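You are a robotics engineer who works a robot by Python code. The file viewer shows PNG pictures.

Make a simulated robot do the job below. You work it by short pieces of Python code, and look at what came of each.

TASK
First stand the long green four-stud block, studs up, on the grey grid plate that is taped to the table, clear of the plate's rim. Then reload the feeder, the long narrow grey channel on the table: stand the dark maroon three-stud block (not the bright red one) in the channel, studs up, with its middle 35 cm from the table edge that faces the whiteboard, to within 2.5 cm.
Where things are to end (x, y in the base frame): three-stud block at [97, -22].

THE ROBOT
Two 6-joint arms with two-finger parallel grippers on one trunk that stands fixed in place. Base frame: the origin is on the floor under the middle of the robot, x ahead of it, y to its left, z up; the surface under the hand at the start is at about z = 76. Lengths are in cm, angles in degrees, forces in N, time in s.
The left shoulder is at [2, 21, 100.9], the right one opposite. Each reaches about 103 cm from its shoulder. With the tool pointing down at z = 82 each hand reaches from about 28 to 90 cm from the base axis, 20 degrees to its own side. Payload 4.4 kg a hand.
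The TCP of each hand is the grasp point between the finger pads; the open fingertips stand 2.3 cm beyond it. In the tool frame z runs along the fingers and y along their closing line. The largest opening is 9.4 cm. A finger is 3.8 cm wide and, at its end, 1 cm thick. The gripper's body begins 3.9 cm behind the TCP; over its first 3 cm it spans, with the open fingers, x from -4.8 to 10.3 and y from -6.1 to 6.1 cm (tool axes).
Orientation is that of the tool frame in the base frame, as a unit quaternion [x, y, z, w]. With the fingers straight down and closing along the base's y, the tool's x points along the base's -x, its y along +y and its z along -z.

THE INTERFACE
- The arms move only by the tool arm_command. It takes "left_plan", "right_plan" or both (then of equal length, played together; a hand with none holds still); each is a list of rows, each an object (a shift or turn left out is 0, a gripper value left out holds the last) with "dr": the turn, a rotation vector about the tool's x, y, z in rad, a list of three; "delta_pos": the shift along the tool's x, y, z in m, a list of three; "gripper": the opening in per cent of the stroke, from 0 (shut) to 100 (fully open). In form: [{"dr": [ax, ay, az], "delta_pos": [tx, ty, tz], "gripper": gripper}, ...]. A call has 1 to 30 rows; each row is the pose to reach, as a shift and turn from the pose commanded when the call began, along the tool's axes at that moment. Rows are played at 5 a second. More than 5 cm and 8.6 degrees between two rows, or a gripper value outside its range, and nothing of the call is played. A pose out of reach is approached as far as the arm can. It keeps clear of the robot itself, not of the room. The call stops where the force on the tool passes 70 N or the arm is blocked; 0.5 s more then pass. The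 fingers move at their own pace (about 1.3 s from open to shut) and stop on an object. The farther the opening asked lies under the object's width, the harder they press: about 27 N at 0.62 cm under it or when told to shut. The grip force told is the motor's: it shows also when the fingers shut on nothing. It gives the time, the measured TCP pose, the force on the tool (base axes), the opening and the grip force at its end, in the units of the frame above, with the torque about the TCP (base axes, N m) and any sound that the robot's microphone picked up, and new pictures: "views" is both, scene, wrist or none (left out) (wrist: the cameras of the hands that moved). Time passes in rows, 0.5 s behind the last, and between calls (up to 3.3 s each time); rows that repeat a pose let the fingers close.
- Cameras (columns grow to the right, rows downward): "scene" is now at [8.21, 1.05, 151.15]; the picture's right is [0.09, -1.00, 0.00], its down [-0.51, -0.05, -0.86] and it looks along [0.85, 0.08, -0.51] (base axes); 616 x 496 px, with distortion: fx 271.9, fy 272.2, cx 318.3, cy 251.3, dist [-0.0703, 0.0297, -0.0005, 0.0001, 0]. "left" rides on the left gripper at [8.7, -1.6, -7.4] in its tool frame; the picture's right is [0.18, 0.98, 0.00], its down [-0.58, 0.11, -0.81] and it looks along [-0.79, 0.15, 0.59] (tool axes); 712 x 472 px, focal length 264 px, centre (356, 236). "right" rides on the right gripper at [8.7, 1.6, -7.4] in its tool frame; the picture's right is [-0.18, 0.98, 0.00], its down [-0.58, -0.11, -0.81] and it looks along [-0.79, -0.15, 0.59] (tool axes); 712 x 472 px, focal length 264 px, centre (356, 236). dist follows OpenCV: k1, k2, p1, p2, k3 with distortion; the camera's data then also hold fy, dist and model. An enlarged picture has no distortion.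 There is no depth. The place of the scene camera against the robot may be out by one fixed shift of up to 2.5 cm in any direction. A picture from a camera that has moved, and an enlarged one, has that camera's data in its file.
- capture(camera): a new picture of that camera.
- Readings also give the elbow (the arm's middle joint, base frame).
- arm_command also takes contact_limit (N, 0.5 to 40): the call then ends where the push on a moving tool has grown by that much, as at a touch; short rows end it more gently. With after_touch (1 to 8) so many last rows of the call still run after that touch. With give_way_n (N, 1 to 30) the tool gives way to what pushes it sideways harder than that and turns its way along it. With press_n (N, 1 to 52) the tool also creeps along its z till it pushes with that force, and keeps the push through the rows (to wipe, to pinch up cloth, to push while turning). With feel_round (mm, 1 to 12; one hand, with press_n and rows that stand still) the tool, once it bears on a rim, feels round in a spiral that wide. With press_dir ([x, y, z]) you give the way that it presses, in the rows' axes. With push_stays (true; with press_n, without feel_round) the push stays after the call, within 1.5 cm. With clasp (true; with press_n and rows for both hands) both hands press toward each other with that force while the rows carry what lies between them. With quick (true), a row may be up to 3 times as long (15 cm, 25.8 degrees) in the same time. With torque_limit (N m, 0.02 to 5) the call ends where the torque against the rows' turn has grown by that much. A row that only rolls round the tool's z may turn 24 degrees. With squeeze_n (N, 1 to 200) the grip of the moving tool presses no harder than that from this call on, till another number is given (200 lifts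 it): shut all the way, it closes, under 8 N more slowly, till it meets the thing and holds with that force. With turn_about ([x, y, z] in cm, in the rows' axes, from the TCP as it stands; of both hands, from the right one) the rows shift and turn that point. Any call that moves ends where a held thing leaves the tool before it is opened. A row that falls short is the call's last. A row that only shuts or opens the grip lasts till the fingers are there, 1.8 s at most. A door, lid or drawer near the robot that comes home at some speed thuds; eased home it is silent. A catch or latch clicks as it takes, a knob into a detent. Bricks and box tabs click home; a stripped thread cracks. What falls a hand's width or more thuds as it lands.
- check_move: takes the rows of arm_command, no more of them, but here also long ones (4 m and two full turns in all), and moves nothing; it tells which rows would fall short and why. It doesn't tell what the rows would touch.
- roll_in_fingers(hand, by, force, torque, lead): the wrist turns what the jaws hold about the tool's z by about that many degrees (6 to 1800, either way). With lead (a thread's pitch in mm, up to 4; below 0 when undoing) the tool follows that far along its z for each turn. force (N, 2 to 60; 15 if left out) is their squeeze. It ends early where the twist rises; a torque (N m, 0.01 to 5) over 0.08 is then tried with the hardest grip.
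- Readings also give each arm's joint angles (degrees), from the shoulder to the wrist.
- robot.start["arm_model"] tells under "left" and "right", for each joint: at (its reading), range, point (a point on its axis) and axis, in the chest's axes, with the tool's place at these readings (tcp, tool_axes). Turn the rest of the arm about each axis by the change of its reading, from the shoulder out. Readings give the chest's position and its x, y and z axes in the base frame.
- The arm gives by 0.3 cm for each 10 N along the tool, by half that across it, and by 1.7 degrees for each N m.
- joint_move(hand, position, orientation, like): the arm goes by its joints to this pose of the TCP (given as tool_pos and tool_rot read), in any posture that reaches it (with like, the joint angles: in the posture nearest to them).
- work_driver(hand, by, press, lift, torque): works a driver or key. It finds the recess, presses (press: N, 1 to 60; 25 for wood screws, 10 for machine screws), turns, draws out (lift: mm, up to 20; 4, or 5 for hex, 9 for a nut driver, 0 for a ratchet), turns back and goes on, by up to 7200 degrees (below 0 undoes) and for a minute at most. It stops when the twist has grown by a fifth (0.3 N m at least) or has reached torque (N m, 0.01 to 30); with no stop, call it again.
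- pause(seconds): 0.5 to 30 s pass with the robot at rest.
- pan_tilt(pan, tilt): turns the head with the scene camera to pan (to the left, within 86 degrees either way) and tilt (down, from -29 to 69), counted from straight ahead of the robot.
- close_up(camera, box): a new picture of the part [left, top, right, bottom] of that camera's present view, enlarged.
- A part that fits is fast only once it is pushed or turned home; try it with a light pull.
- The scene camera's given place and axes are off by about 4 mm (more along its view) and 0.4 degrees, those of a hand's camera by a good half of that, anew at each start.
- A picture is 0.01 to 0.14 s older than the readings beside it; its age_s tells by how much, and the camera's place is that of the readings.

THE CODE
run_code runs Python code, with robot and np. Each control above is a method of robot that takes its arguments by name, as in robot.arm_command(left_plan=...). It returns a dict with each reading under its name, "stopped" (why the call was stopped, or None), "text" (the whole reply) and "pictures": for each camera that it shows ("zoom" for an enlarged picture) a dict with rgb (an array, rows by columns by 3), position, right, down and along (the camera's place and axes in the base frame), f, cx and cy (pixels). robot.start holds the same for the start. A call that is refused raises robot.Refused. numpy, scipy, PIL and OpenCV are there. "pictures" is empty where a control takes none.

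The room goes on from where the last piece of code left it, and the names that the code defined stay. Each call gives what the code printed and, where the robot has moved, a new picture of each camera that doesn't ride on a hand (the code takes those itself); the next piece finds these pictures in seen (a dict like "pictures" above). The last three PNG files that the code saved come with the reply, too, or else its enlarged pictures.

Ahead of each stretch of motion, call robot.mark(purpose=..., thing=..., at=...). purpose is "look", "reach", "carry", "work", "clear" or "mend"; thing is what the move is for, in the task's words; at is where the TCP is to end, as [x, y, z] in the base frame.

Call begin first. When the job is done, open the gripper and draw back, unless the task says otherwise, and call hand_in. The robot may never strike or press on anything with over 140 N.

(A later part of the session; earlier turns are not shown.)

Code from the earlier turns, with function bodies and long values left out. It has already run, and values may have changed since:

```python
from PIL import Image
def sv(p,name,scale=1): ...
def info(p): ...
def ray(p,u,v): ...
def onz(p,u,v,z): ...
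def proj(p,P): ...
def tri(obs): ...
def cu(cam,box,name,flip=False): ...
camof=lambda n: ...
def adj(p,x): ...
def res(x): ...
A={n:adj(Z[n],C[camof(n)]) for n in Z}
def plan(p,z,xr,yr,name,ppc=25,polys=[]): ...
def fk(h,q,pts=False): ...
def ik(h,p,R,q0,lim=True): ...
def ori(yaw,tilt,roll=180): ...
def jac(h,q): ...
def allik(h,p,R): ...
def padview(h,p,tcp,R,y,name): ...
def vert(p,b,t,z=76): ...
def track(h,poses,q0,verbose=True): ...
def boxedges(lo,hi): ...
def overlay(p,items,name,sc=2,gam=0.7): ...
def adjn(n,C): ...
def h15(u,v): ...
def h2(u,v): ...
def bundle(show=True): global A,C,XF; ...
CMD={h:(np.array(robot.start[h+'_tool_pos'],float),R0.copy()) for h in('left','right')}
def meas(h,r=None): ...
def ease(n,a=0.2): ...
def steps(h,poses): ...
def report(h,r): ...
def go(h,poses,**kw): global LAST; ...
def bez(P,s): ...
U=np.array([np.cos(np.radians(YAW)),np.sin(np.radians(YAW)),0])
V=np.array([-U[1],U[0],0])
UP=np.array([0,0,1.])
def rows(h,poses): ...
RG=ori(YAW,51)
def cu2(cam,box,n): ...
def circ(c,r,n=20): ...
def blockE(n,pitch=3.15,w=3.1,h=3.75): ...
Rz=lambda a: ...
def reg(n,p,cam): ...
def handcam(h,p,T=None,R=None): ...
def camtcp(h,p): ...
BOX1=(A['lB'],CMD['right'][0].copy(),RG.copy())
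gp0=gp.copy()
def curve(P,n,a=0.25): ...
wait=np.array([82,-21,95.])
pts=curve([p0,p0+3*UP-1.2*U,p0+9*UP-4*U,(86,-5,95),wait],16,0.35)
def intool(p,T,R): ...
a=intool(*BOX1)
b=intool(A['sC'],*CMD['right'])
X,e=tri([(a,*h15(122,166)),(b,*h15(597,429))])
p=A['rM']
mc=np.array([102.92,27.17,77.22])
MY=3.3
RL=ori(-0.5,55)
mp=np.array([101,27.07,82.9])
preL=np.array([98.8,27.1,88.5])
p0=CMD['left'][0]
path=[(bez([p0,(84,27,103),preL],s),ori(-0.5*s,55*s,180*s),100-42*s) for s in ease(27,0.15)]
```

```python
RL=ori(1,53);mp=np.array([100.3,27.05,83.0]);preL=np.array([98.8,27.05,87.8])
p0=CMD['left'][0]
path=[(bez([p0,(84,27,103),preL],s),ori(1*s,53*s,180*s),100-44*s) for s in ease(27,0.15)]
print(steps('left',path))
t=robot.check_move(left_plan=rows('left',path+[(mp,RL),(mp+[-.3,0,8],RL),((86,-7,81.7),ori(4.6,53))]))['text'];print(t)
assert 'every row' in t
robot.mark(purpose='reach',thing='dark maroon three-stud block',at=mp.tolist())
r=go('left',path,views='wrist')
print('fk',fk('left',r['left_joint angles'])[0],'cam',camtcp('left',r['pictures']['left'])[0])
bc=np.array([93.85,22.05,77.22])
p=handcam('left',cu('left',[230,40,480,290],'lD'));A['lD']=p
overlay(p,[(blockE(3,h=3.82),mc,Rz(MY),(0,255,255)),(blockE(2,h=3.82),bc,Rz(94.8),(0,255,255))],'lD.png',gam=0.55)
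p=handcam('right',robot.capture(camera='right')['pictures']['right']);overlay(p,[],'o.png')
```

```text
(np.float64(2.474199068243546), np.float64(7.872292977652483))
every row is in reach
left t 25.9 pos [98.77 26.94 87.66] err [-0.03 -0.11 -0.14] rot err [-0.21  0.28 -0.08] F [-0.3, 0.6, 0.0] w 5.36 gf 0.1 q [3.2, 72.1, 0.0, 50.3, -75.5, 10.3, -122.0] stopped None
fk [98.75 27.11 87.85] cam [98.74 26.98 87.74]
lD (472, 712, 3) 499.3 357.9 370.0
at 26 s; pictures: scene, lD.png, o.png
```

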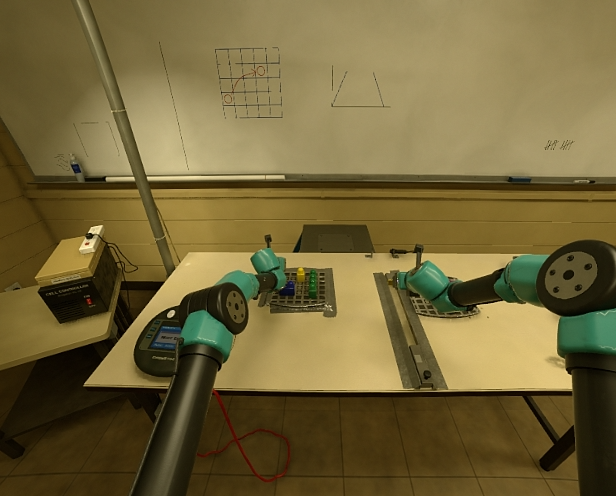

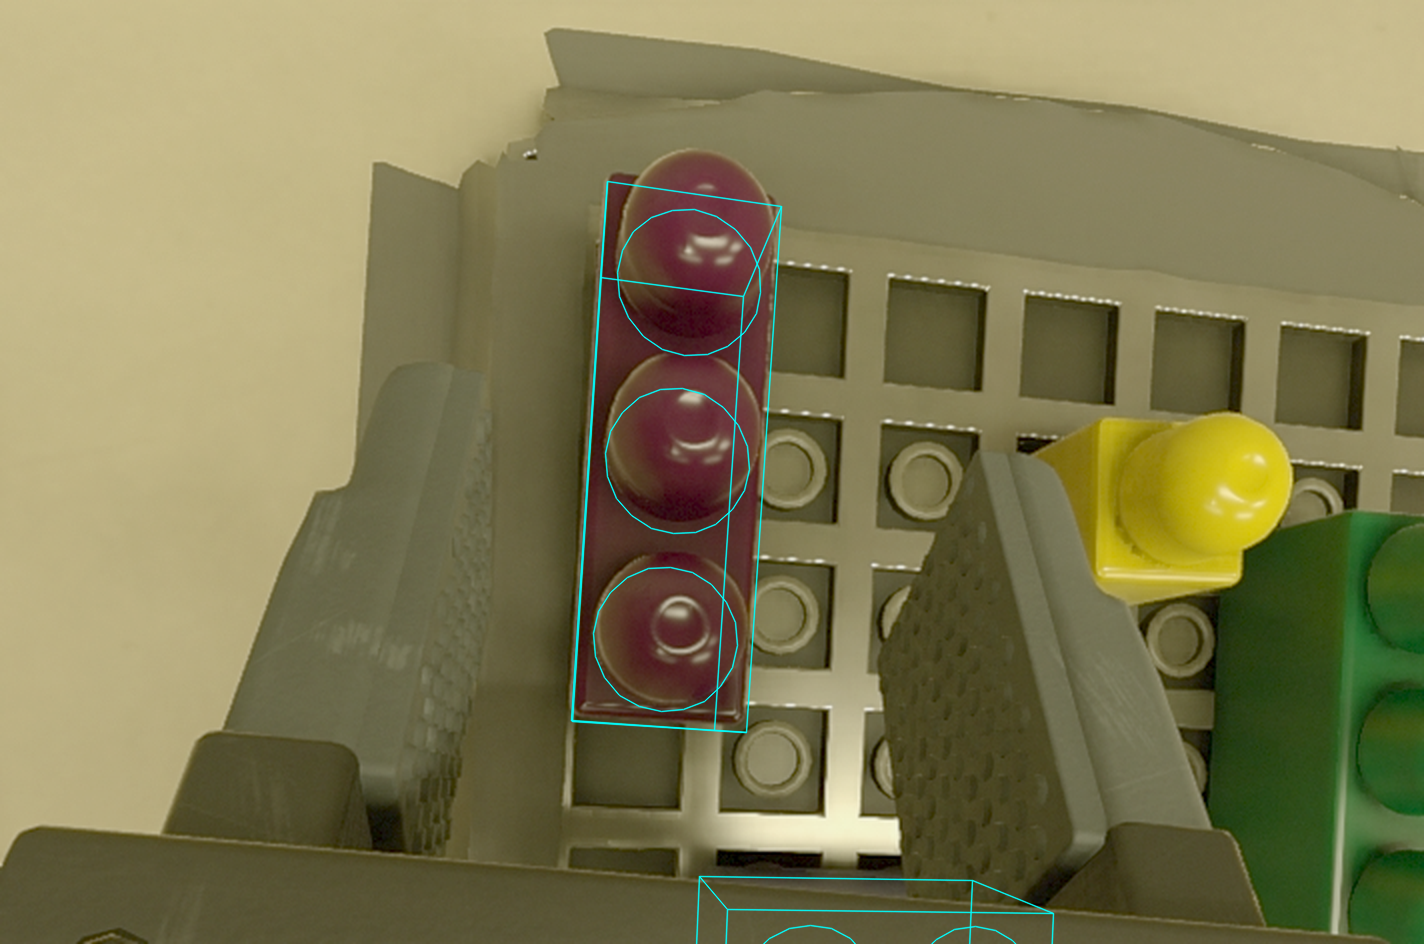

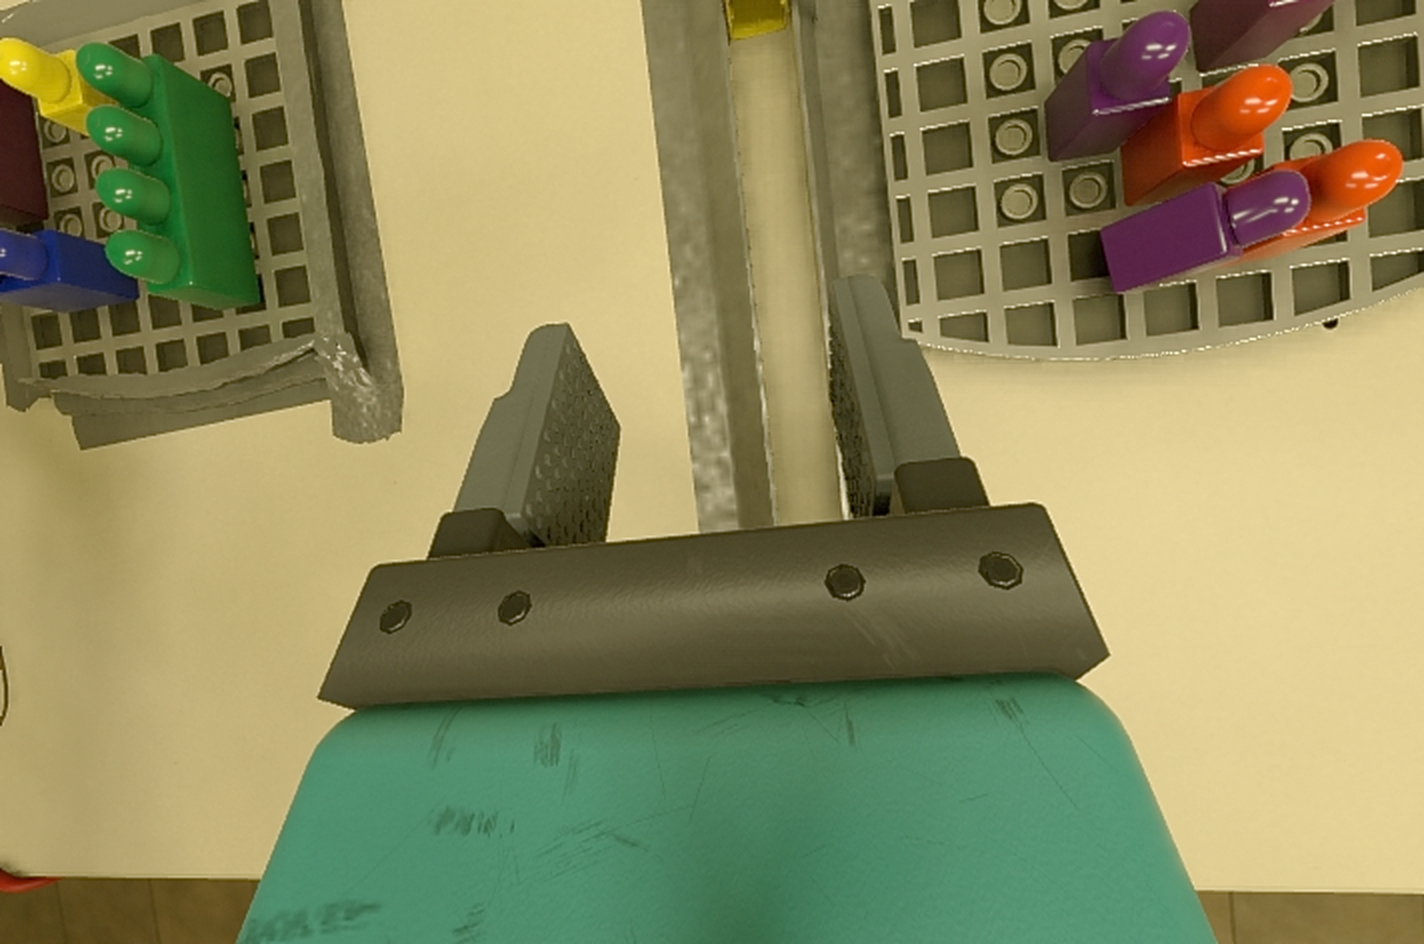

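```python
before=cu('right',[0,60,150,200],'rE0')
mp=np.array([100.35,27.05,83.05]);p0=CMD['left'][0]
r=go('left',[(bez([p0,mp+2.2*UP,mp],s),RL) for s in ease(10,0.35)],contact_limit=3)
print('fk',fk('left',r['left_joint angles'])[0])
p=handcam('left',cu('left',[230,20,480,290],'lD'));A['lD']=p
overlay(p,[(blockE(3,h=3.82),mc,Rz(MY),(0,255,255))],'lD.png',sc=1.5,gam=0.55)
after=cu('right',[0,60,150,200],'rE')
Image.fromarray(np.vstack([before['rgb'],after['rgb']]).astype(np.uint8)).save('rE.png')
p=cu2('scene',[255,250,325,306],'sD');overlay(p,[(blockE(2,h=3.82),bc,Rz(94.8),(0,255,255))],'sD.png',sc=1.5)
```

```text
rE0 (472, 712, 3) 891.6 1200.2 593.4
left t 28.7 pos [100.4   27.04  82.92] err [ 0.05 -0.01 -0.13] rot err [ 0.05  0.02 -0.08] F [-0.9, -0.4, 0.3] w 5.36 gf 0.0 q [2.2, 82.1, 0.0, 32.9, -48.2, 14.5, -149.9] stopped None
fk [100.31  26.99  83.03]
lD (472, 712, 3) 462.3 357.7 377.6
rE (472, 712, 3) 891.6 1200.2 593.4
sD (500, 616, 3) 2377.1 557.3 15.1
at 29 s; pictures: scene, lD.png, rE.png, sD.png
```

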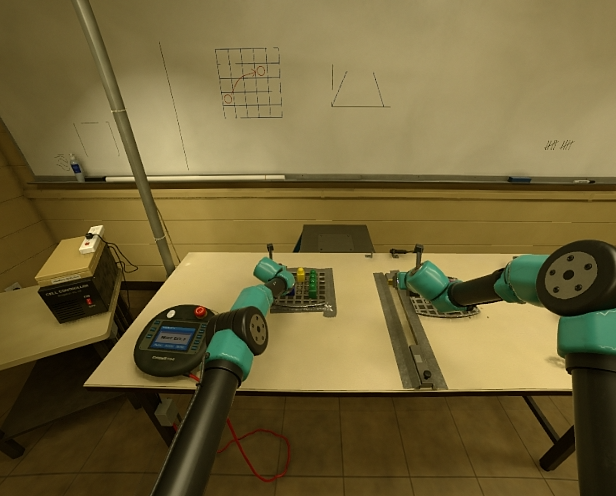

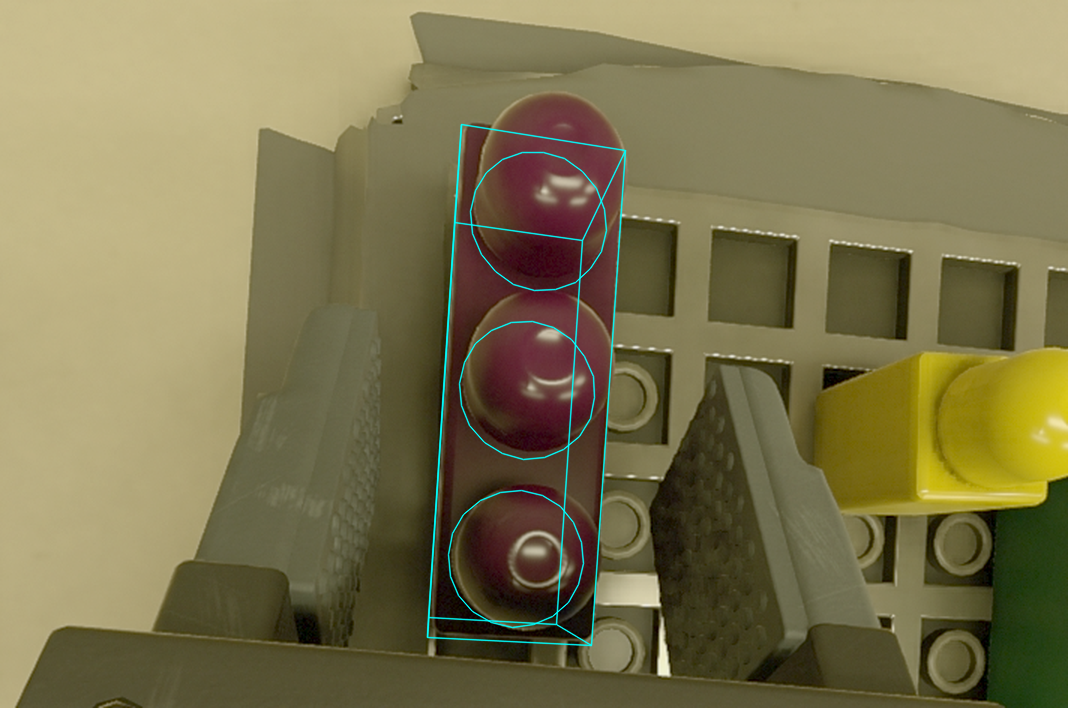

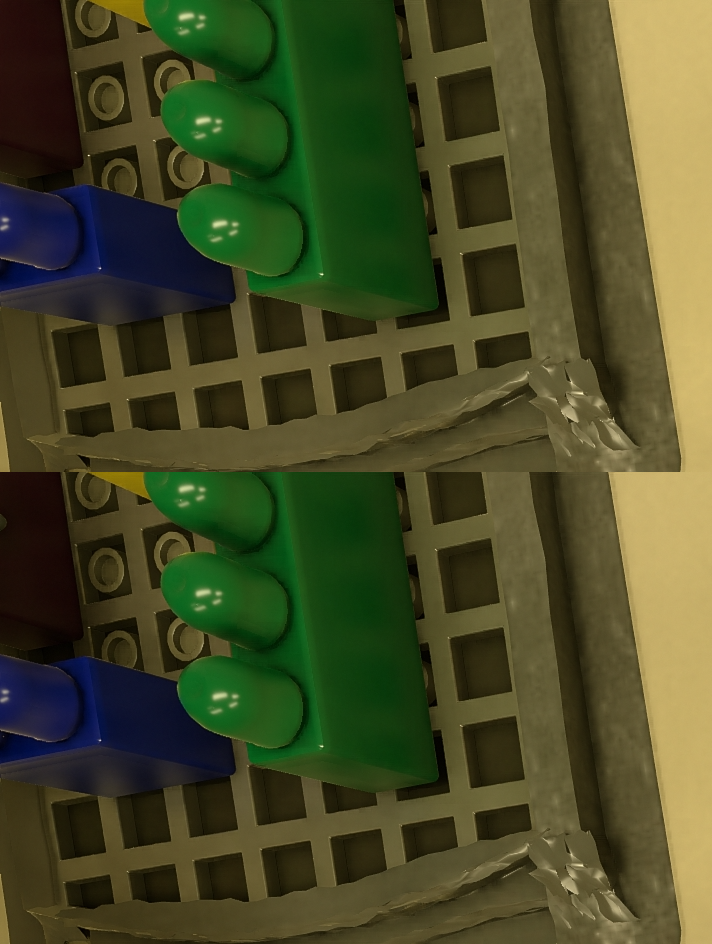

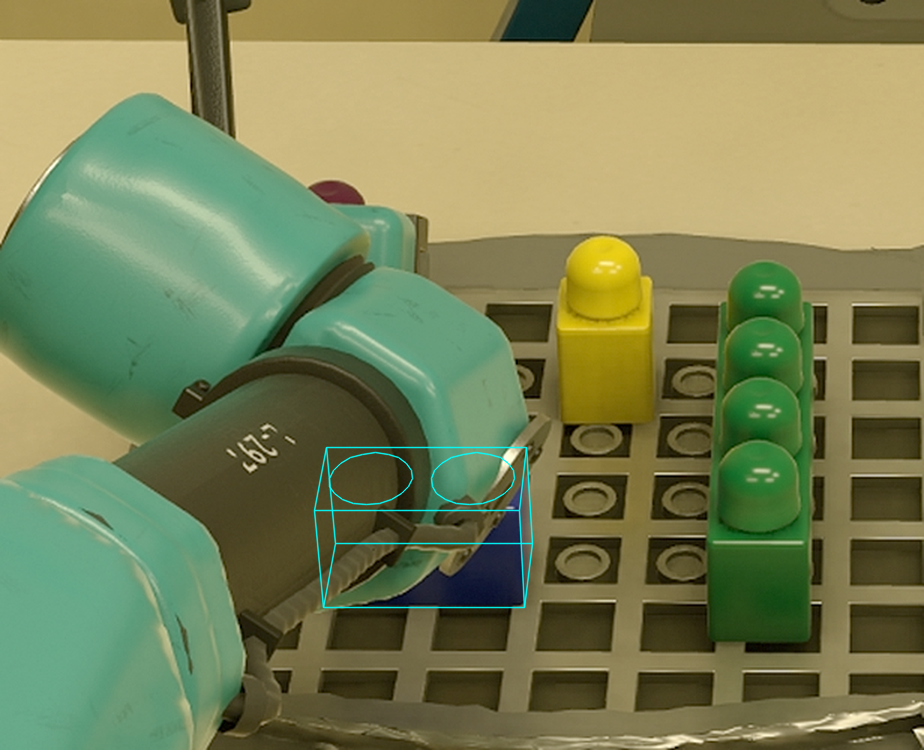

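```python
r=go('left',[(mp,RL,0)])
p=handcam('left',cu('left',[230,20,480,290],'lD'));A['lD']=p;HELD1=p
mrel=np.array([2.62,0,77.22-83.05])
overlay(p,[(blockE(3,h=3.82),mp+Rz(1)@mrel,Rz(1),(0,255,255))],'lD.png',sc=1.5,gam=0.55)
relay=np.array([86,-6,81.83])
pts=curve([mp,mp+3*UP,mp+[-0.6,0,9.2],(96,18,92.2),(89,3,92),relay+8*UP,relay+1.2*UP],25,0.35)
s_=np.clip((27-np.array(pts)[:,1])/32,0,1)
path=[(p,ori(1+3.6*s,53)) for p,s in zip(pts,s_)];print(steps('left',path))
_=track('left',path,r['left_joint angles'])
print(robot.check_move(left_plan=rows('left',path))['text'])
```

```text
left t 29.5 pos [100.39  27.04  82.91] err [ 0.04 -0.01 -0.14] rot err [ 0.05  0.02 -0.08] F [0.8, -0.4, 0.0] w 3.07 gf 26.9 q [2.2, 82.1, 0.0, 32.9, -48.2, 14.5, -149.9] stopped None
lD (472, 712, 3) 462.3 357.7 377.6
(np.float64(2.737222861777555), np.float64(0.28420381675862527))
[100.3  27.1  83.5] [   2.   82.   32.  -47.   15. -151.] 0.0 det -0.04 elbow [ 49.  23. 103.] fa [ 61.  23. 101.] wr [86. 27. 94.]
[100.3  27.1  84.2] [   2.   81.   33.  -47.   15. -151.] 0.0 det -0.04 elbow [ 49.  23. 103.] fa [ 61.  23. 102.] wr [86. 27. 95.]
[100.3  27.   85.3] [   2.   80.   34.  -48.   15. -150.] 0.0 det -0.05 elbow [ 49.  24. 104.] fa [ 61.  24. 103.] wr [86. 27. 96.]
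[100.2  27.   86.6] [   1.   78.   36.  -48.   16. -150.] 0.0 det -0.06 elbow [ 49.  24. 106.] fa [ 61.  24. 104.] wr [86. 27. 97.]
[100.1  27.   88.3] [   1.   77.   37.  -48.   16. -149.] 0.0 det -0.06 elbow [ 48.  24. 107.] fa [ 61.  24. 106.] wr [86. 27. 99.]
[99.9 26.9 90.3] [   1.   74.   40.  -50.   16. -147.] 0.0 det -0.08 elbow [ 48.  24. 109.] fa [ 61.  24. 108.] wr [ 86.  27. 101.]
[99.1 25.4 91.8] [   0.   71.   48.  -65.   14. -132.] 0.0 det -0.09 elbow [ 47.  25. 112.] fa [ 60.  24. 110.] wr [ 85.  25. 102.]
[98.1 23.  92.2] [   0.   68.   55.  -84.   13. -112.] 0.0 det -0.13 elbow [ 47.  26. 114.] fa [ 59.  25. 111.] wr [ 84.  23. 103.]
[97.  20.5 92.2] [ -0.  67.  60. -97.  14. -98.] 0.0 det -0.18 elbow [ 47.  26. 115.] fa [ 59.  24. 111.] wr [ 83.  20. 103.]
[95.9 18.  92.2] [  -1.   66.   64. -105.   15.  -88.] 0.0 det -0.22 elbow [ 46.  25. 116.] fa [ 58.  23. 112.] wr [ 82.  17. 103.]
[94.8 15.5 92.2] [  -3.   65.   67. -111.   17.  -82.] 0.0 det -0.26 elbow [ 46.  25. 117.] fa [ 58.  22. 113.] wr [ 81.  15. 103.]
[93.7 13.  92.1] [  -4.   64.   69. -114.   19.  -77.] 0.0 det -0.3 elbow [ 46.  24. 118.] fa [ 57.  21. 113.] wr [ 80.  12. 103.]
[92.5 10.5 92.1] [  -6.   64.   72. -116.   21.  -73.] 0.0 det -0.34 elbow [ 45.  23. 118.] fa [ 57.  20. 114.] wr [ 78.  10. 103.]
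[91.4  8.  92. ] [  -8.   63.   74. -118.   23.  -70.] 0.0 det -0.37 elbow [ 45.  21. 119.] fa [ 56.  18. 114.] wr [ 77.   7. 103.]
[90.3  5.5 91.9] [ -10.   64.   76. -118.   26.  -68.] 0.0 det -0.41 elbow [ 45.  20. 120.] fa [ 56.  16. 114.] wr [ 76.   5. 103.]
[89.2  3.  91.7] [ -11.   64.   77. -118.   28.  -66.] 0.0 det -0.44 elbow [ 45.  19. 120.] fa [ 55.  14. 114.] wr [ 75.   2. 102.]
[88.2  0.5 91.3] [ -13.   64.   78. -118.   29.  -65.] 0.0 det -0.46 elbow [ 45.  17. 120.] fa [ 55.  12. 114.] wr [ 74.  -0. 102.]
[87.4 -1.9 90.8] [ -15.   65.   78. -117.   31.  -64.] 0.0 det -0.48 elbow [ 45.  15. 120.] fa [ 55.  11. 114.] wr [ 73.  -3. 101.]
[86.7 -3.8 89.7] [ -16.   67.   78. -117.   33.  -62.] 0.0 det -0.49 elbow [ 45.  14. 119.] fa [ 55.   9. 113.] wr [ 73.  -5. 100.]
[86.3 -5.  88.2] [ -17.   68.   77. -118.   33.  -60.] 0.0 det -0.5 elbow [ 45.  13. 118.] fa [ 55.   8. 112.] wr [72. -6. 99.]
[86.1 -5.6 86.6] [ -17.   70.   77. -119.   34.  -59.] 0.0 det -0.51 elbow [ 45.  13. 117.] fa [ 55.   8. 111.] wr [72. -7. 97.]
[86.  -5.9 85.3] [ -17.   71.   77. -121.   34.  -58.] 0.0 det -0.51 elbow [ 46.  13. 116.] fa [ 55.   7. 110.] wr [72. -7. 96.]
[86.  -6.  84.2] [ -16.   72.   76. -122.   34.  -57.] 0.0 det -0.51 elbow [ 46.  13. 115.] fa [ 55.   7. 109.] wr [72. -7. 95.]
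[86.  -6.  83.5] [ -16.   72.   76. -122.   34.  -56.] 0.0 det -0.51 elbow [ 46.  13. 115.] fa [ 55.   7. 108.] wr [72. -7. 94.]
[86. -6. 83.] [ -16.   73.   76. -123.   34.  -56.] 0.0 det -0.51 elbow [ 46.  13. 115.] fa [ 55.   7. 108.] wr [72. -7. 94.]
every row is in reach
at 30 s; pictures: scene, lD.png
```

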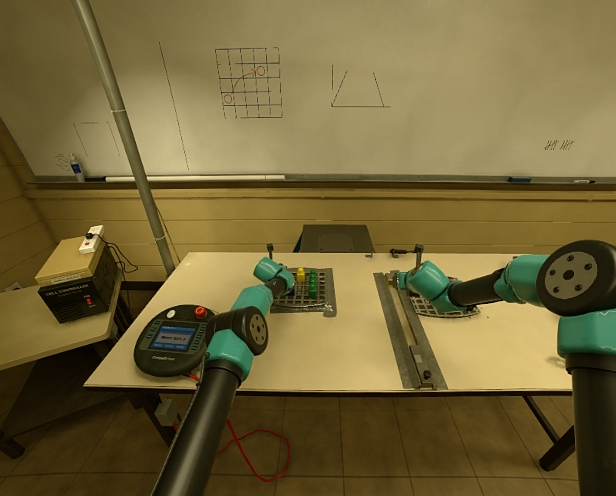

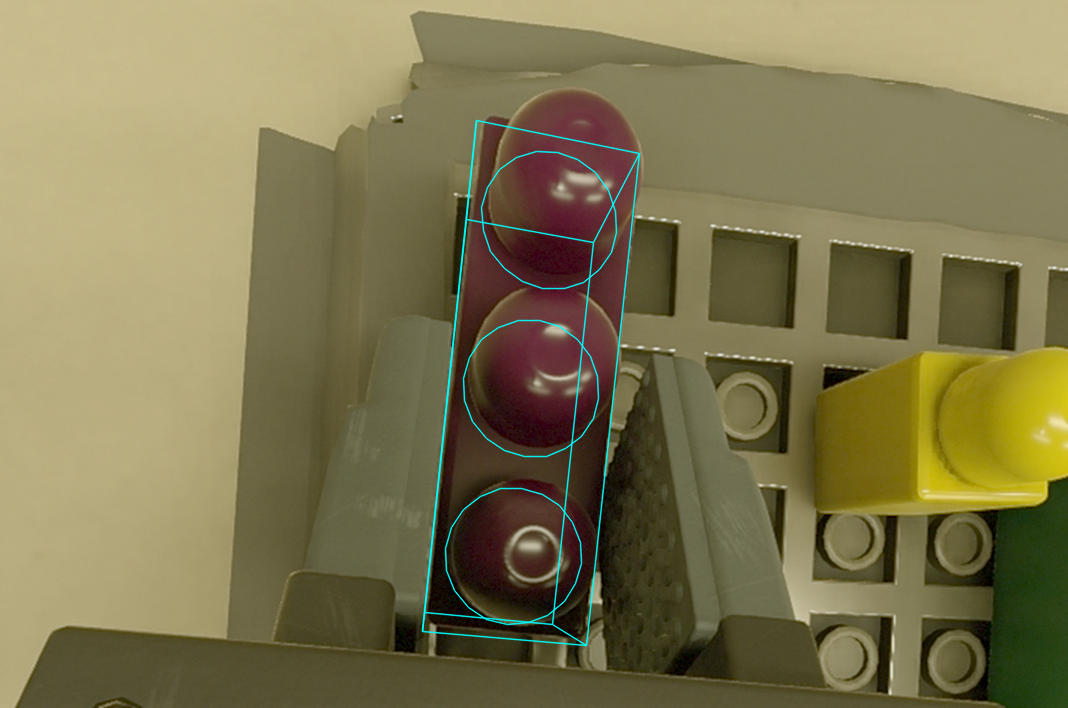

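```python
robot.mark(purpose='carry',thing='dark maroon three-stud block',at=relay.round(1).tolist())
r=go('left',path)
RL2=path[-1][1]
p=handcam('left',cu('left',[230,20,480,290],'lD'))
overlay(p,[(blockE(3,h=3.82),CMD['left'][0]+Rz(4.6)@mrel,Rz(4.6),(0,255,255))],'lD.png',sc=1.5,gam=0.55)
p=handcam('right',cu('right',[0,60,300,280],'rE'))
overlay(p,[(blockE(3,h=3.82),CMD['left'][0]+Rz(4.6)@mrel,Rz(4.6),(0,255,255))],'rE.png',sc=1.5,gam=0.55)
```

```text
left t 34.9 pos [86.02 -5.98 82.9 ] err [ 0.02  0.02 -0.13] rot err [ 0.01 -0.03 -0.24] F [-0.6, -0.9, 0.3] w 3.08 gf 27.0 q [-15.8, 72.6, 0.0, 75.9, -123.3, 34.2, -55.4] stopped None
lD (472, 712, 3) 462.3 357.7 377.6
rE (472, 712, 3) 567.4 763.8 377.6
at 35 s; pictures: scene, lD.png, rE.png
```

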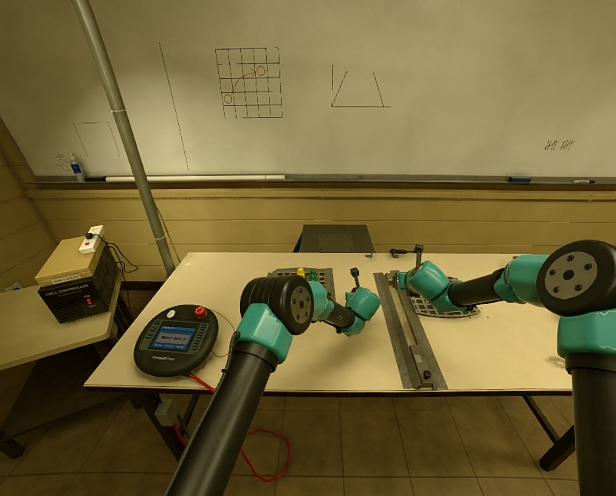

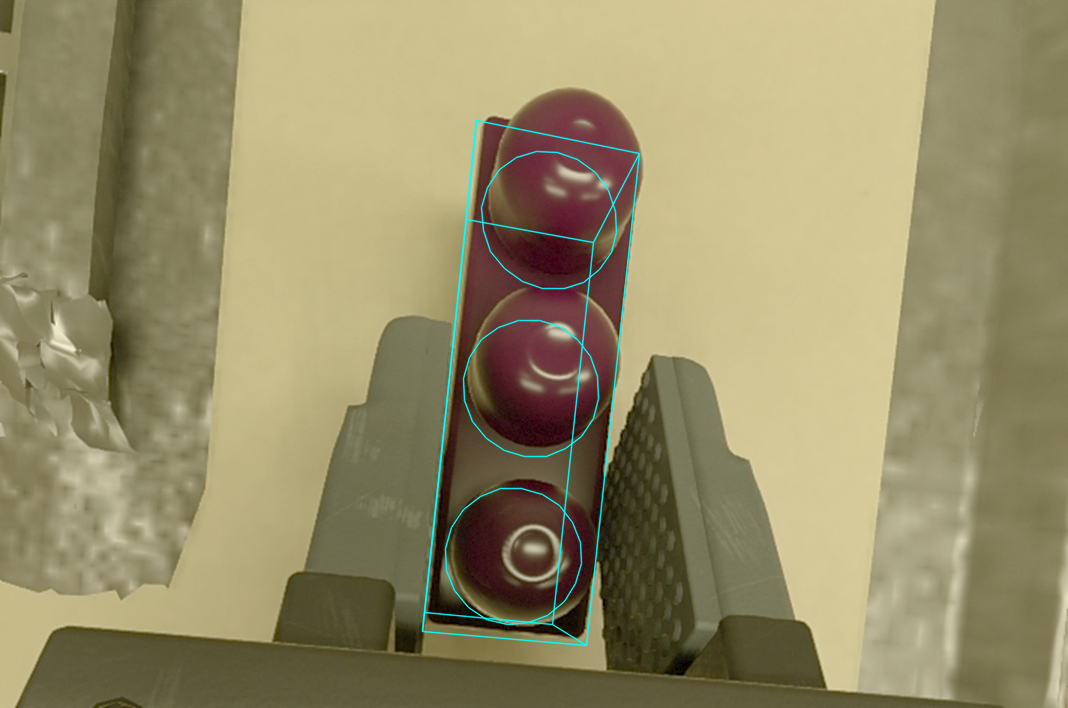

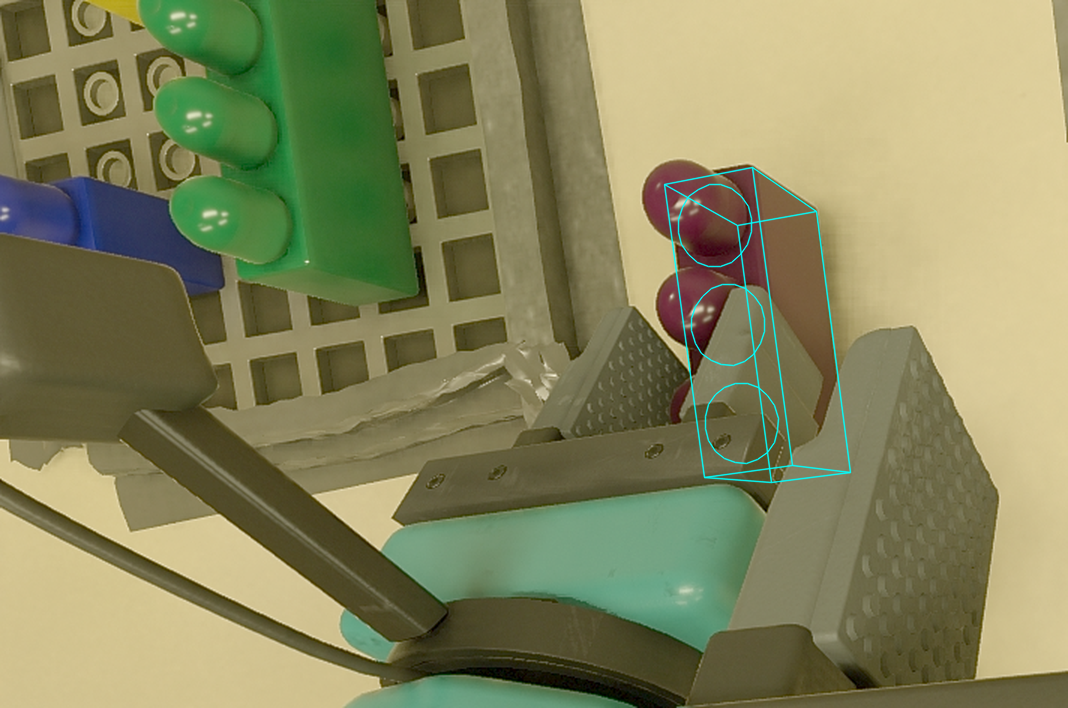

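```python
r=go('left',[((86,-6,z),RL2) for z in (82.6,82.25,82.05,81.9,81.75,81.6,81.45,81.3)],contact_limit=2.5)
zf=fk('left',r['left_joint angles'])[0];print(zf)
assert r['stopped'] and abs(zf[2]-81.83)<0.25
CMD['left']=(np.array([86,-6,zf[2]]),RL2);p0=CMD['left'][0]
rest=np.array([76,26,98.])
pts=curve([p0,p0+3*UP-1.5*U,p0+9*UP-4*U+2*V,rest],15,0.35)
s_=np.clip((np.array(pts)[:,1]+6)/32,0,1)
path=[(p0,RL2,60)]+[(p,ori(4.6,53-11*s),60+40*s) for p,s in zip(pts,s_)];print(steps('left',path))
_=track('left',[(a,b) for a,b,c in path],r['left_joint angles'])
t=robot.check_move(left_plan=rows('left',path))['text'];print(t);assert 'every row' in t
robot.mark(purpose='clear',thing='dark maroon three-stud block',at=rest.tolist())
r=go('left',path)
m2=relay+Rz(4.6)@mrel+0.1*U
p=handcam('right',cu('right',[130,60,330,230],'rE'));A['rE']=p
overlay(p,[(blockE(3,h=3.82),m2,Rz(4.6),(0,255,255))],'rE.png',sc=2,gam=0.55)
p=handcam('right',cu('right',[290,0,500,190],'rF'));A['rF']=p
overlay(p,[],'rF.png',sc=2,gam=0.7)
```

```text
left t 36.9 pos [86.01 -6.06 81.7 ] err [ 0.01 -0.06  0.4 ] rot err [ 0.01 -0.03  0.27] F [-0.1, -0.1, 1.8] w 3.08 gf 27.7 q [-15.5, 73.9, 0.0, 75.3, -123.9, 34.7, -54.5] stopped stopped in row 7 (left hand): the force on the tool changed by as much as was asked; the commanded pose now lies on the row's line, as far along as the tool got
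t: 36.9
left_tool_pos: [86.01, -6.06, 81.7]
left_tool_rot: [0.894, 0.038, 0.446, -0.019]
left_contact_force: [-0.1, -0.1, 1.8]
left_torque: [0.05, 0.05, 0.01]
left_gripper_width: 3.08
left_grip_force: 27.7
left_joint angles: [-15.5, 73.9, 0.0, 75.3, -123.9, 34.7, -54.5]
left_elbow: [46.44, 12.82, 113.69]
right_tool_pos: [81.84, -21.09, 94.98]
right_tool_rot: [0.902, 0.036, 0.429, -0.018]
right_contact_force: [-0.1, -0.5, 0.4]
right_torque: [0.0, 0.0, 0.02]
right_gripper_width: 5.69
right_grip_force: 0.0
right_joint angles: [5.0, 46.4, 0.0, 93.4, -156.5, 12.8, -44.6]
right_elbow: [38.71, -34.0, 127.46]
left joints allow a turn about the tool's z of: [110.0, -220.0]
chest position: [-0.05, 0.08, 100.8]
chest axes: [[1.0, 0.0, 0.0], [0.0, 1.0, 0.0], [0.0, 0.0, 1.0]]
head pan, tilt: [5.4, 30.9]
stopped in row 7 (left hand): the force on the tool changed by as much as was asked; the commanded pose now lies on the row's line, as far along as the tool got
[85.92 -5.95 81.65]
(np.float64(3.7784807142354286), np.float64(1.2305986807780929))
[86.  -6.  81.6] [ -15.   74.   75. -124.   35.  -54.] 0.0 det -0.51 elbow [ 46.  12. 114.] fa [ 56.   7. 107.] wr [72. -7. 92.]
[85.7 -6.  82.3] [ -16.   73.   76. -124.   35.  -54.] 0.0 det -0.51 elbow [ 46.  13. 114.] fa [ 55.   7. 108.] wr [72. -7. 93.]
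[85.  -6.  83.6] [ -16.   71.   78. -124.   35.  -54.] 0.0 det -0.53 elbow [ 46.  13. 116.] fa [ 55.   8. 109.] wr [71. -7. 94.]
[84.1 -5.7 85.6] [ -17.   69.   81. -123.   36.  -54.] 0.0 det -0.54 elbow [ 45.  13. 118.] fa [ 54.   8. 111.] wr [70. -7. 96.]
[83.  -5.  88.1] [ -17.   65.   85. -123.   36.  -54.] 0.0 det -0.55 elbow [ 44.  14. 120.] fa [ 53.   9. 114.] wr [69. -6. 99.]
[82.  -2.  89.9] [ -16.   61.   90. -124.   35.  -54.] 0.0 det -0.54 elbow [ 43.  17. 123.] fa [ 52.  11. 116.] wr [ 68.  -3. 101.]
[81.1  1.4 91.2] [ -14.   57.   93. -125.   33.  -54.] 0.0 det -0.52 elbow [ 42.  19. 125.] fa [ 52.  14. 118.] wr [ 67.   0. 102.]
[80.3  4.9 92.4] [ -11.   54.   97. -126.   31.  -55.] 0.0 det -0.5 elbow [ 41.  22. 126.] fa [ 51.  17. 119.] wr [ 67.   4. 104.]
[79.5  8.5 93.4] [  -9.   51.   99. -126.   29.  -56.] 0.0 det -0.47 elbow [ 40.  24. 128.] fa [ 50.  20. 121.] wr [ 66.   7. 105.]
[78.8 12.1 94.4] [  -6.   48.  101. -126.   27.  -58.] 0.0 det -0.43 elbow [ 39.  27. 129.] fa [ 49.  23. 122.] wr [ 66.  11. 107.]
[78.  15.6 95.4] [  -4.   45.  103. -126.   25.  -61.] 0.0 det -0.4 elbow [ 38.  29. 130.] fa [ 47.  26. 123.] wr [ 65.  15. 108.]
[77.4 19.1 96.3] [  -1.   42.  104. -124.   22.  -64.] 0.0 det -0.36 elbow [ 36.  31. 131.] fa [ 46.  28. 124.] wr [ 65.  18. 109.]
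[76.8 21.8 97. ] [   1.   40.  105. -123.   20.  -67.] 0.0 det -0.33 elbow [ 35.  33. 132.] fa [ 45.  30. 125.] wr [ 65.  21. 110.]
[76.4 23.9 97.5] [   2.   39.  106. -121.   19.  -70.] 0.0 det -0.31 elbow [ 34.  34. 132.] fa [ 45.  31. 125.] wr [ 64.  23. 110.]
[76.1 25.3 97.8] [   3.   38.  106. -119.   18.  -72.] 0.0 det -0.29 elbow [ 34.  34. 133.] fa [ 44.  32. 126.] wr [ 64.  24. 111.]
[76. 26. 98.] [   3.   38.  106. -118.   18.  -74.] 0.0 det -0.28 elbow [ 34.  35. 133.] fa [ 44.  33. 126.] wr [ 64.  25. 111.]
every row is in reach
left t 41.0 pos [75.92 26.04 98.14] err [-0.08  0.04  0.14] rot err [-0.17  0.01 -0.  ] F [-0.1, 1.4, 0.4] w 9.2 gf 0.0 q [3.4, 37.3, 0.0, 106.0, -118.1, 17.4, -73.7] stopped None
rE (472, 712, 3) 734.2 705.8 488.7
rF (472, 712, 3) 656.9 259.1 586.3
at 41 s; pictures: scene, rE.png, rF.png
```

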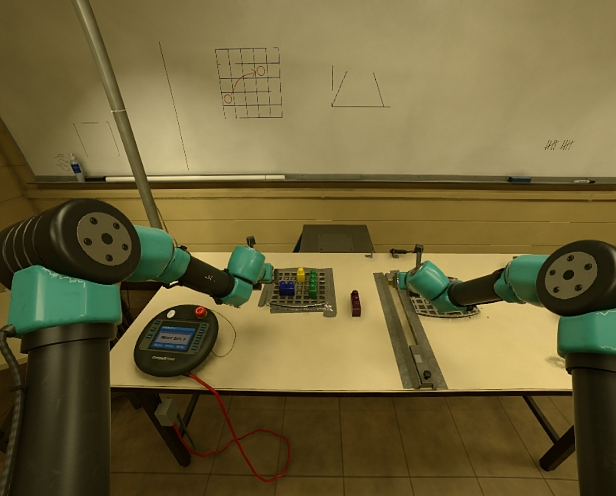

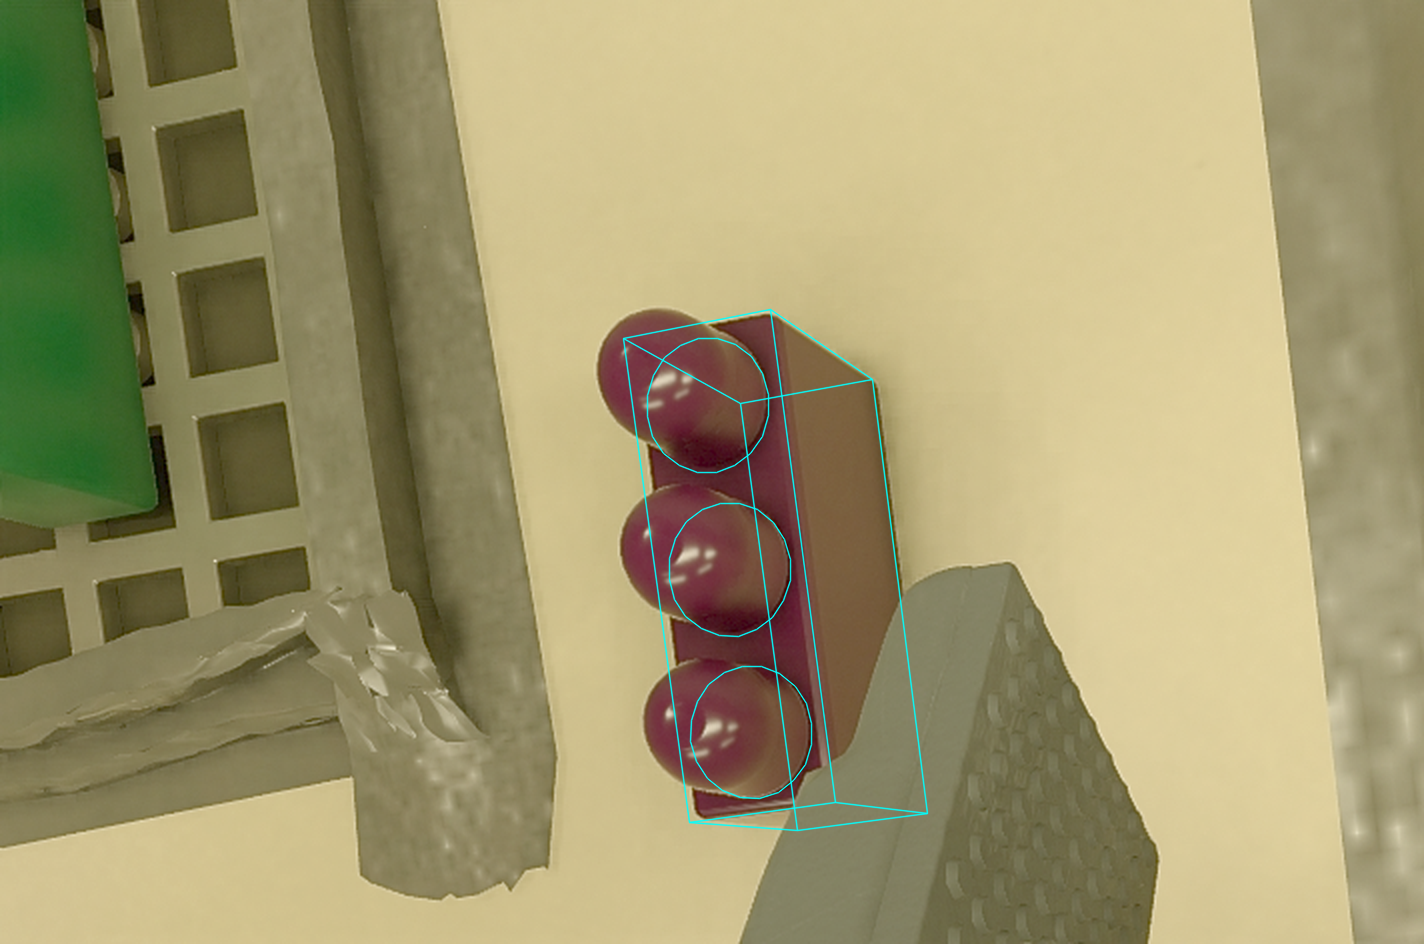

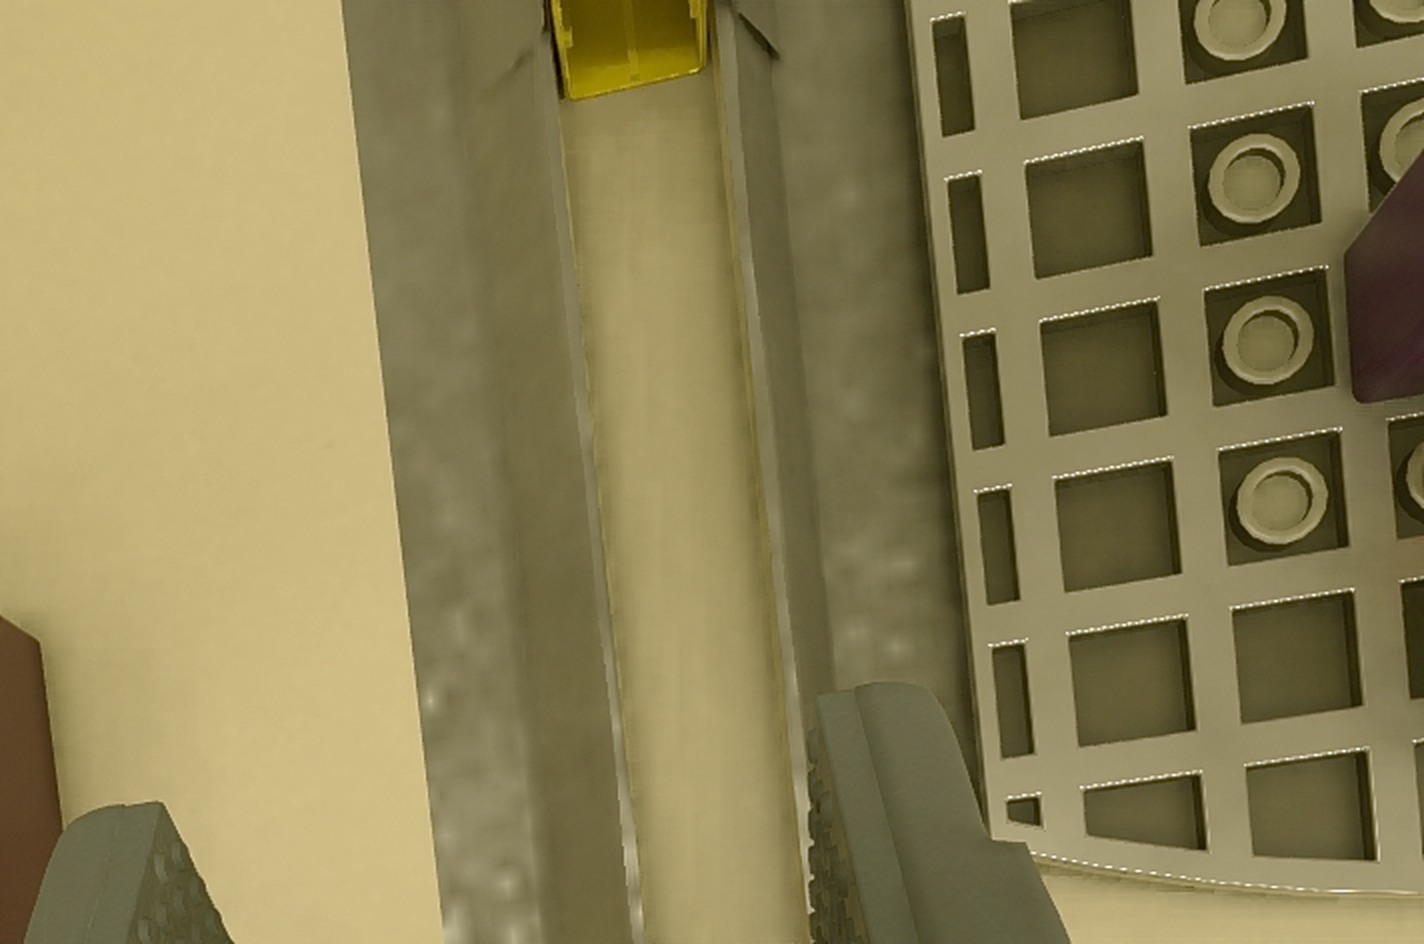

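```python
p=A['rF']
Lr=np.array([onz(p,*h2(*uv),77.9) for uv in[(557,110),(588,430),(609,660),(637,900)]]);Rr=np.array([onz(p,*h2(*uv),77.9) for uv in[(725,110),(745,290),(781,620),(801,820)]])
print(Lr@V,Rr@V,'green line',gp0@V,'stop',onz(p,*h2(570,99),76),onz(p,*h2(702,72),76))
e1,e2=onz(A['a'],100,78,76),onz(A['a'],500,80,76);print('edge',e1,e2,e1@U,e2@U,'target u',np.array([97,-22,0])@U)
m2=m2-0.05*V
g2=m2-1.7*U;g2[2]=81.3;p0=CMD['right'][0]
pts=curve([p0,g2+[-3,-1,10],g2+4.5*UP-1*U,g2],17,0.4)
path=[(p,RG,60) for p in pts];print(steps('right',path))
_=track('right',[(a,b) for a,b,c in path],r['right_joint angles'])
t=robot.check_move(right_plan=rows('right',path))['text'];print(t);assert 'every row' in t
robot.mark(purpose='reach',thing='dark maroon three-stud block',at=g2.round(1).tolist())
r=go('right',path)
p=handcam('right',cu('right',[240,20,480,290],'rG'))
overlay(p,[(blockE(3,h=3.82),m2,Rz(4.6),(0,255,255))],'rG.png',sc=1.5,gam=0.55)
```

```text
[-28.32 -28.22 -28.12 -28.14] [-31.74 -31.75 -31.76 -31.73] green line -29.905876244660295 stop [104.18 -20.29  76.  ] [104.33 -23.21  76.  ]
edge [127.56  31.35  76.  ] [134.3  -59.35  76.  ] 129.66579209401294 129.1112432342798 target u 94.92317487502108
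(np.float64(2.0940272994189986), np.float64(0.0))
[ 82.1 -20.7  94.9] [   5.   47.   93. -156.   13.  -45.] 0.0 det 0.24 elbow [ 39. -34. 127.] fa [ 49. -32. 121.] wr [ 68. -22. 106.]
[ 82.1 -20.   94.7] [   4.   47.   93. -155.   14.  -46.] 0.0 det 0.25 elbow [ 39. -33. 127.] fa [ 50. -32. 121.] wr [ 68. -21. 106.]
[ 82.3 -19.1  94.5] [   3.   48.   93. -154.   14.  -46.] 0.0 det 0.26 elbow [ 39. -33. 127.] fa [ 50. -31. 120.] wr [ 69. -20. 106.]
[ 82.5 -17.8  94.1] [   2.   49.   93. -152.   15.  -47.] 0.0 det 0.28 elbow [ 40. -32. 127.] fa [ 50. -30. 120.] wr [ 69. -19. 105.]
[ 82.7 -16.3  93.7] [   1.   50.   93. -150.   16.  -48.] 0.0 det 0.29 elbow [ 40. -31. 126.] fa [ 51. -29. 120.] wr [ 69. -17. 105.]
[ 83.  -14.5  93.1] [  -0.   51.   92. -148.   17.  -49.] 0.0 det 0.31 elbow [ 41. -30. 126.] fa [ 51. -27. 119.] wr [ 69. -16. 104.]
[ 83.3 -12.6  92.4] [  -2.   52.   92. -146.   19.  -50.] 0.0 det 0.33 elbow [ 42. -29. 125.] fa [ 52. -26. 118.] wr [ 70. -14. 104.]
[ 83.7 -10.7  91.7] [  -3.   54.   91. -144.   20.  -51.] 0.0 det 0.35 elbow [ 42. -27. 124.] fa [ 52. -24. 118.] wr [ 70. -12. 103.]
[84.1 -8.8 90.8] [  -4.   56.   89. -142.   20.  -52.] 0.0 det 0.36 elbow [ 43. -26. 123.] fa [ 53. -23. 117.] wr [ 70. -10. 102.]
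[84.6 -7.2 89.6] [  -5.   58.   88. -141.   21.  -52.] 0.0 det 0.37 elbow [ 44. -25. 122.] fa [ 54. -21. 116.] wr [ 71.  -8. 101.]
[85.3 -6.4 87.8] [  -5.   60.   86. -141.   21.  -52.] 0.0 det 0.38 elbow [ 44. -24. 121.] fa [ 54. -21. 114.] wr [72. -8. 99.]
[85.8 -6.2 86. ] [  -5.   62.   84. -143.   21.  -51.] 0.0 det 0.38 elbow [ 45. -24. 119.] fa [ 55. -20. 112.] wr [72. -7. 97.]
[86.3 -6.1 84.5] [  -4.   64.   82. -144.   22.  -50.] 0.0 det 0.37 elbow [ 46. -24. 118.] fa [ 56. -20. 111.] wr [73. -7. 96.]
[86.6 -6.  83.3] [  -4.   66.   81. -145.   22.  -49.] 0.0 det 0.37 elbow [ 46. -23. 117.] fa [ 56. -20. 110.] wr [73. -7. 94.]
[86.8 -6.  82.3] [  -4.   67.   80. -146.   21.  -49.] 0.0 det 0.37 elbow [ 46. -23. 116.] fa [ 56. -20. 109.] wr [73. -7. 93.]
[86.9 -6.  81.7] [  -4.   67.   79. -146.   21.  -48.] 0.0 det 0.37 elbow [ 47. -23. 115.] fa [ 57. -20. 108.] wr [73. -7. 93.]
[87.  -6.  81.3] [  -3.   68.   79. -146.   21.  -48.] 0.0 det 0.37 elbow [ 47. -23. 115.] fa [ 57. -20. 108.] wr [73. -7. 92.]
every row is in reach
right t 44.7 pos [86.91 -6.15 81.51] err [-0.11 -0.18  0.21] rot err [ 0.13  0.13 -0.09] F [0.5, 0.2, -0.3] w 5.69 gf 0.0 q [-3.4, 67.5, 0.0, 79.3, -146.3, 21.4, -48.1] stopped None
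rG (472, 712, 3) 462.3 349.0 377.6
at 45 s; pictures: scene, rG.png
```

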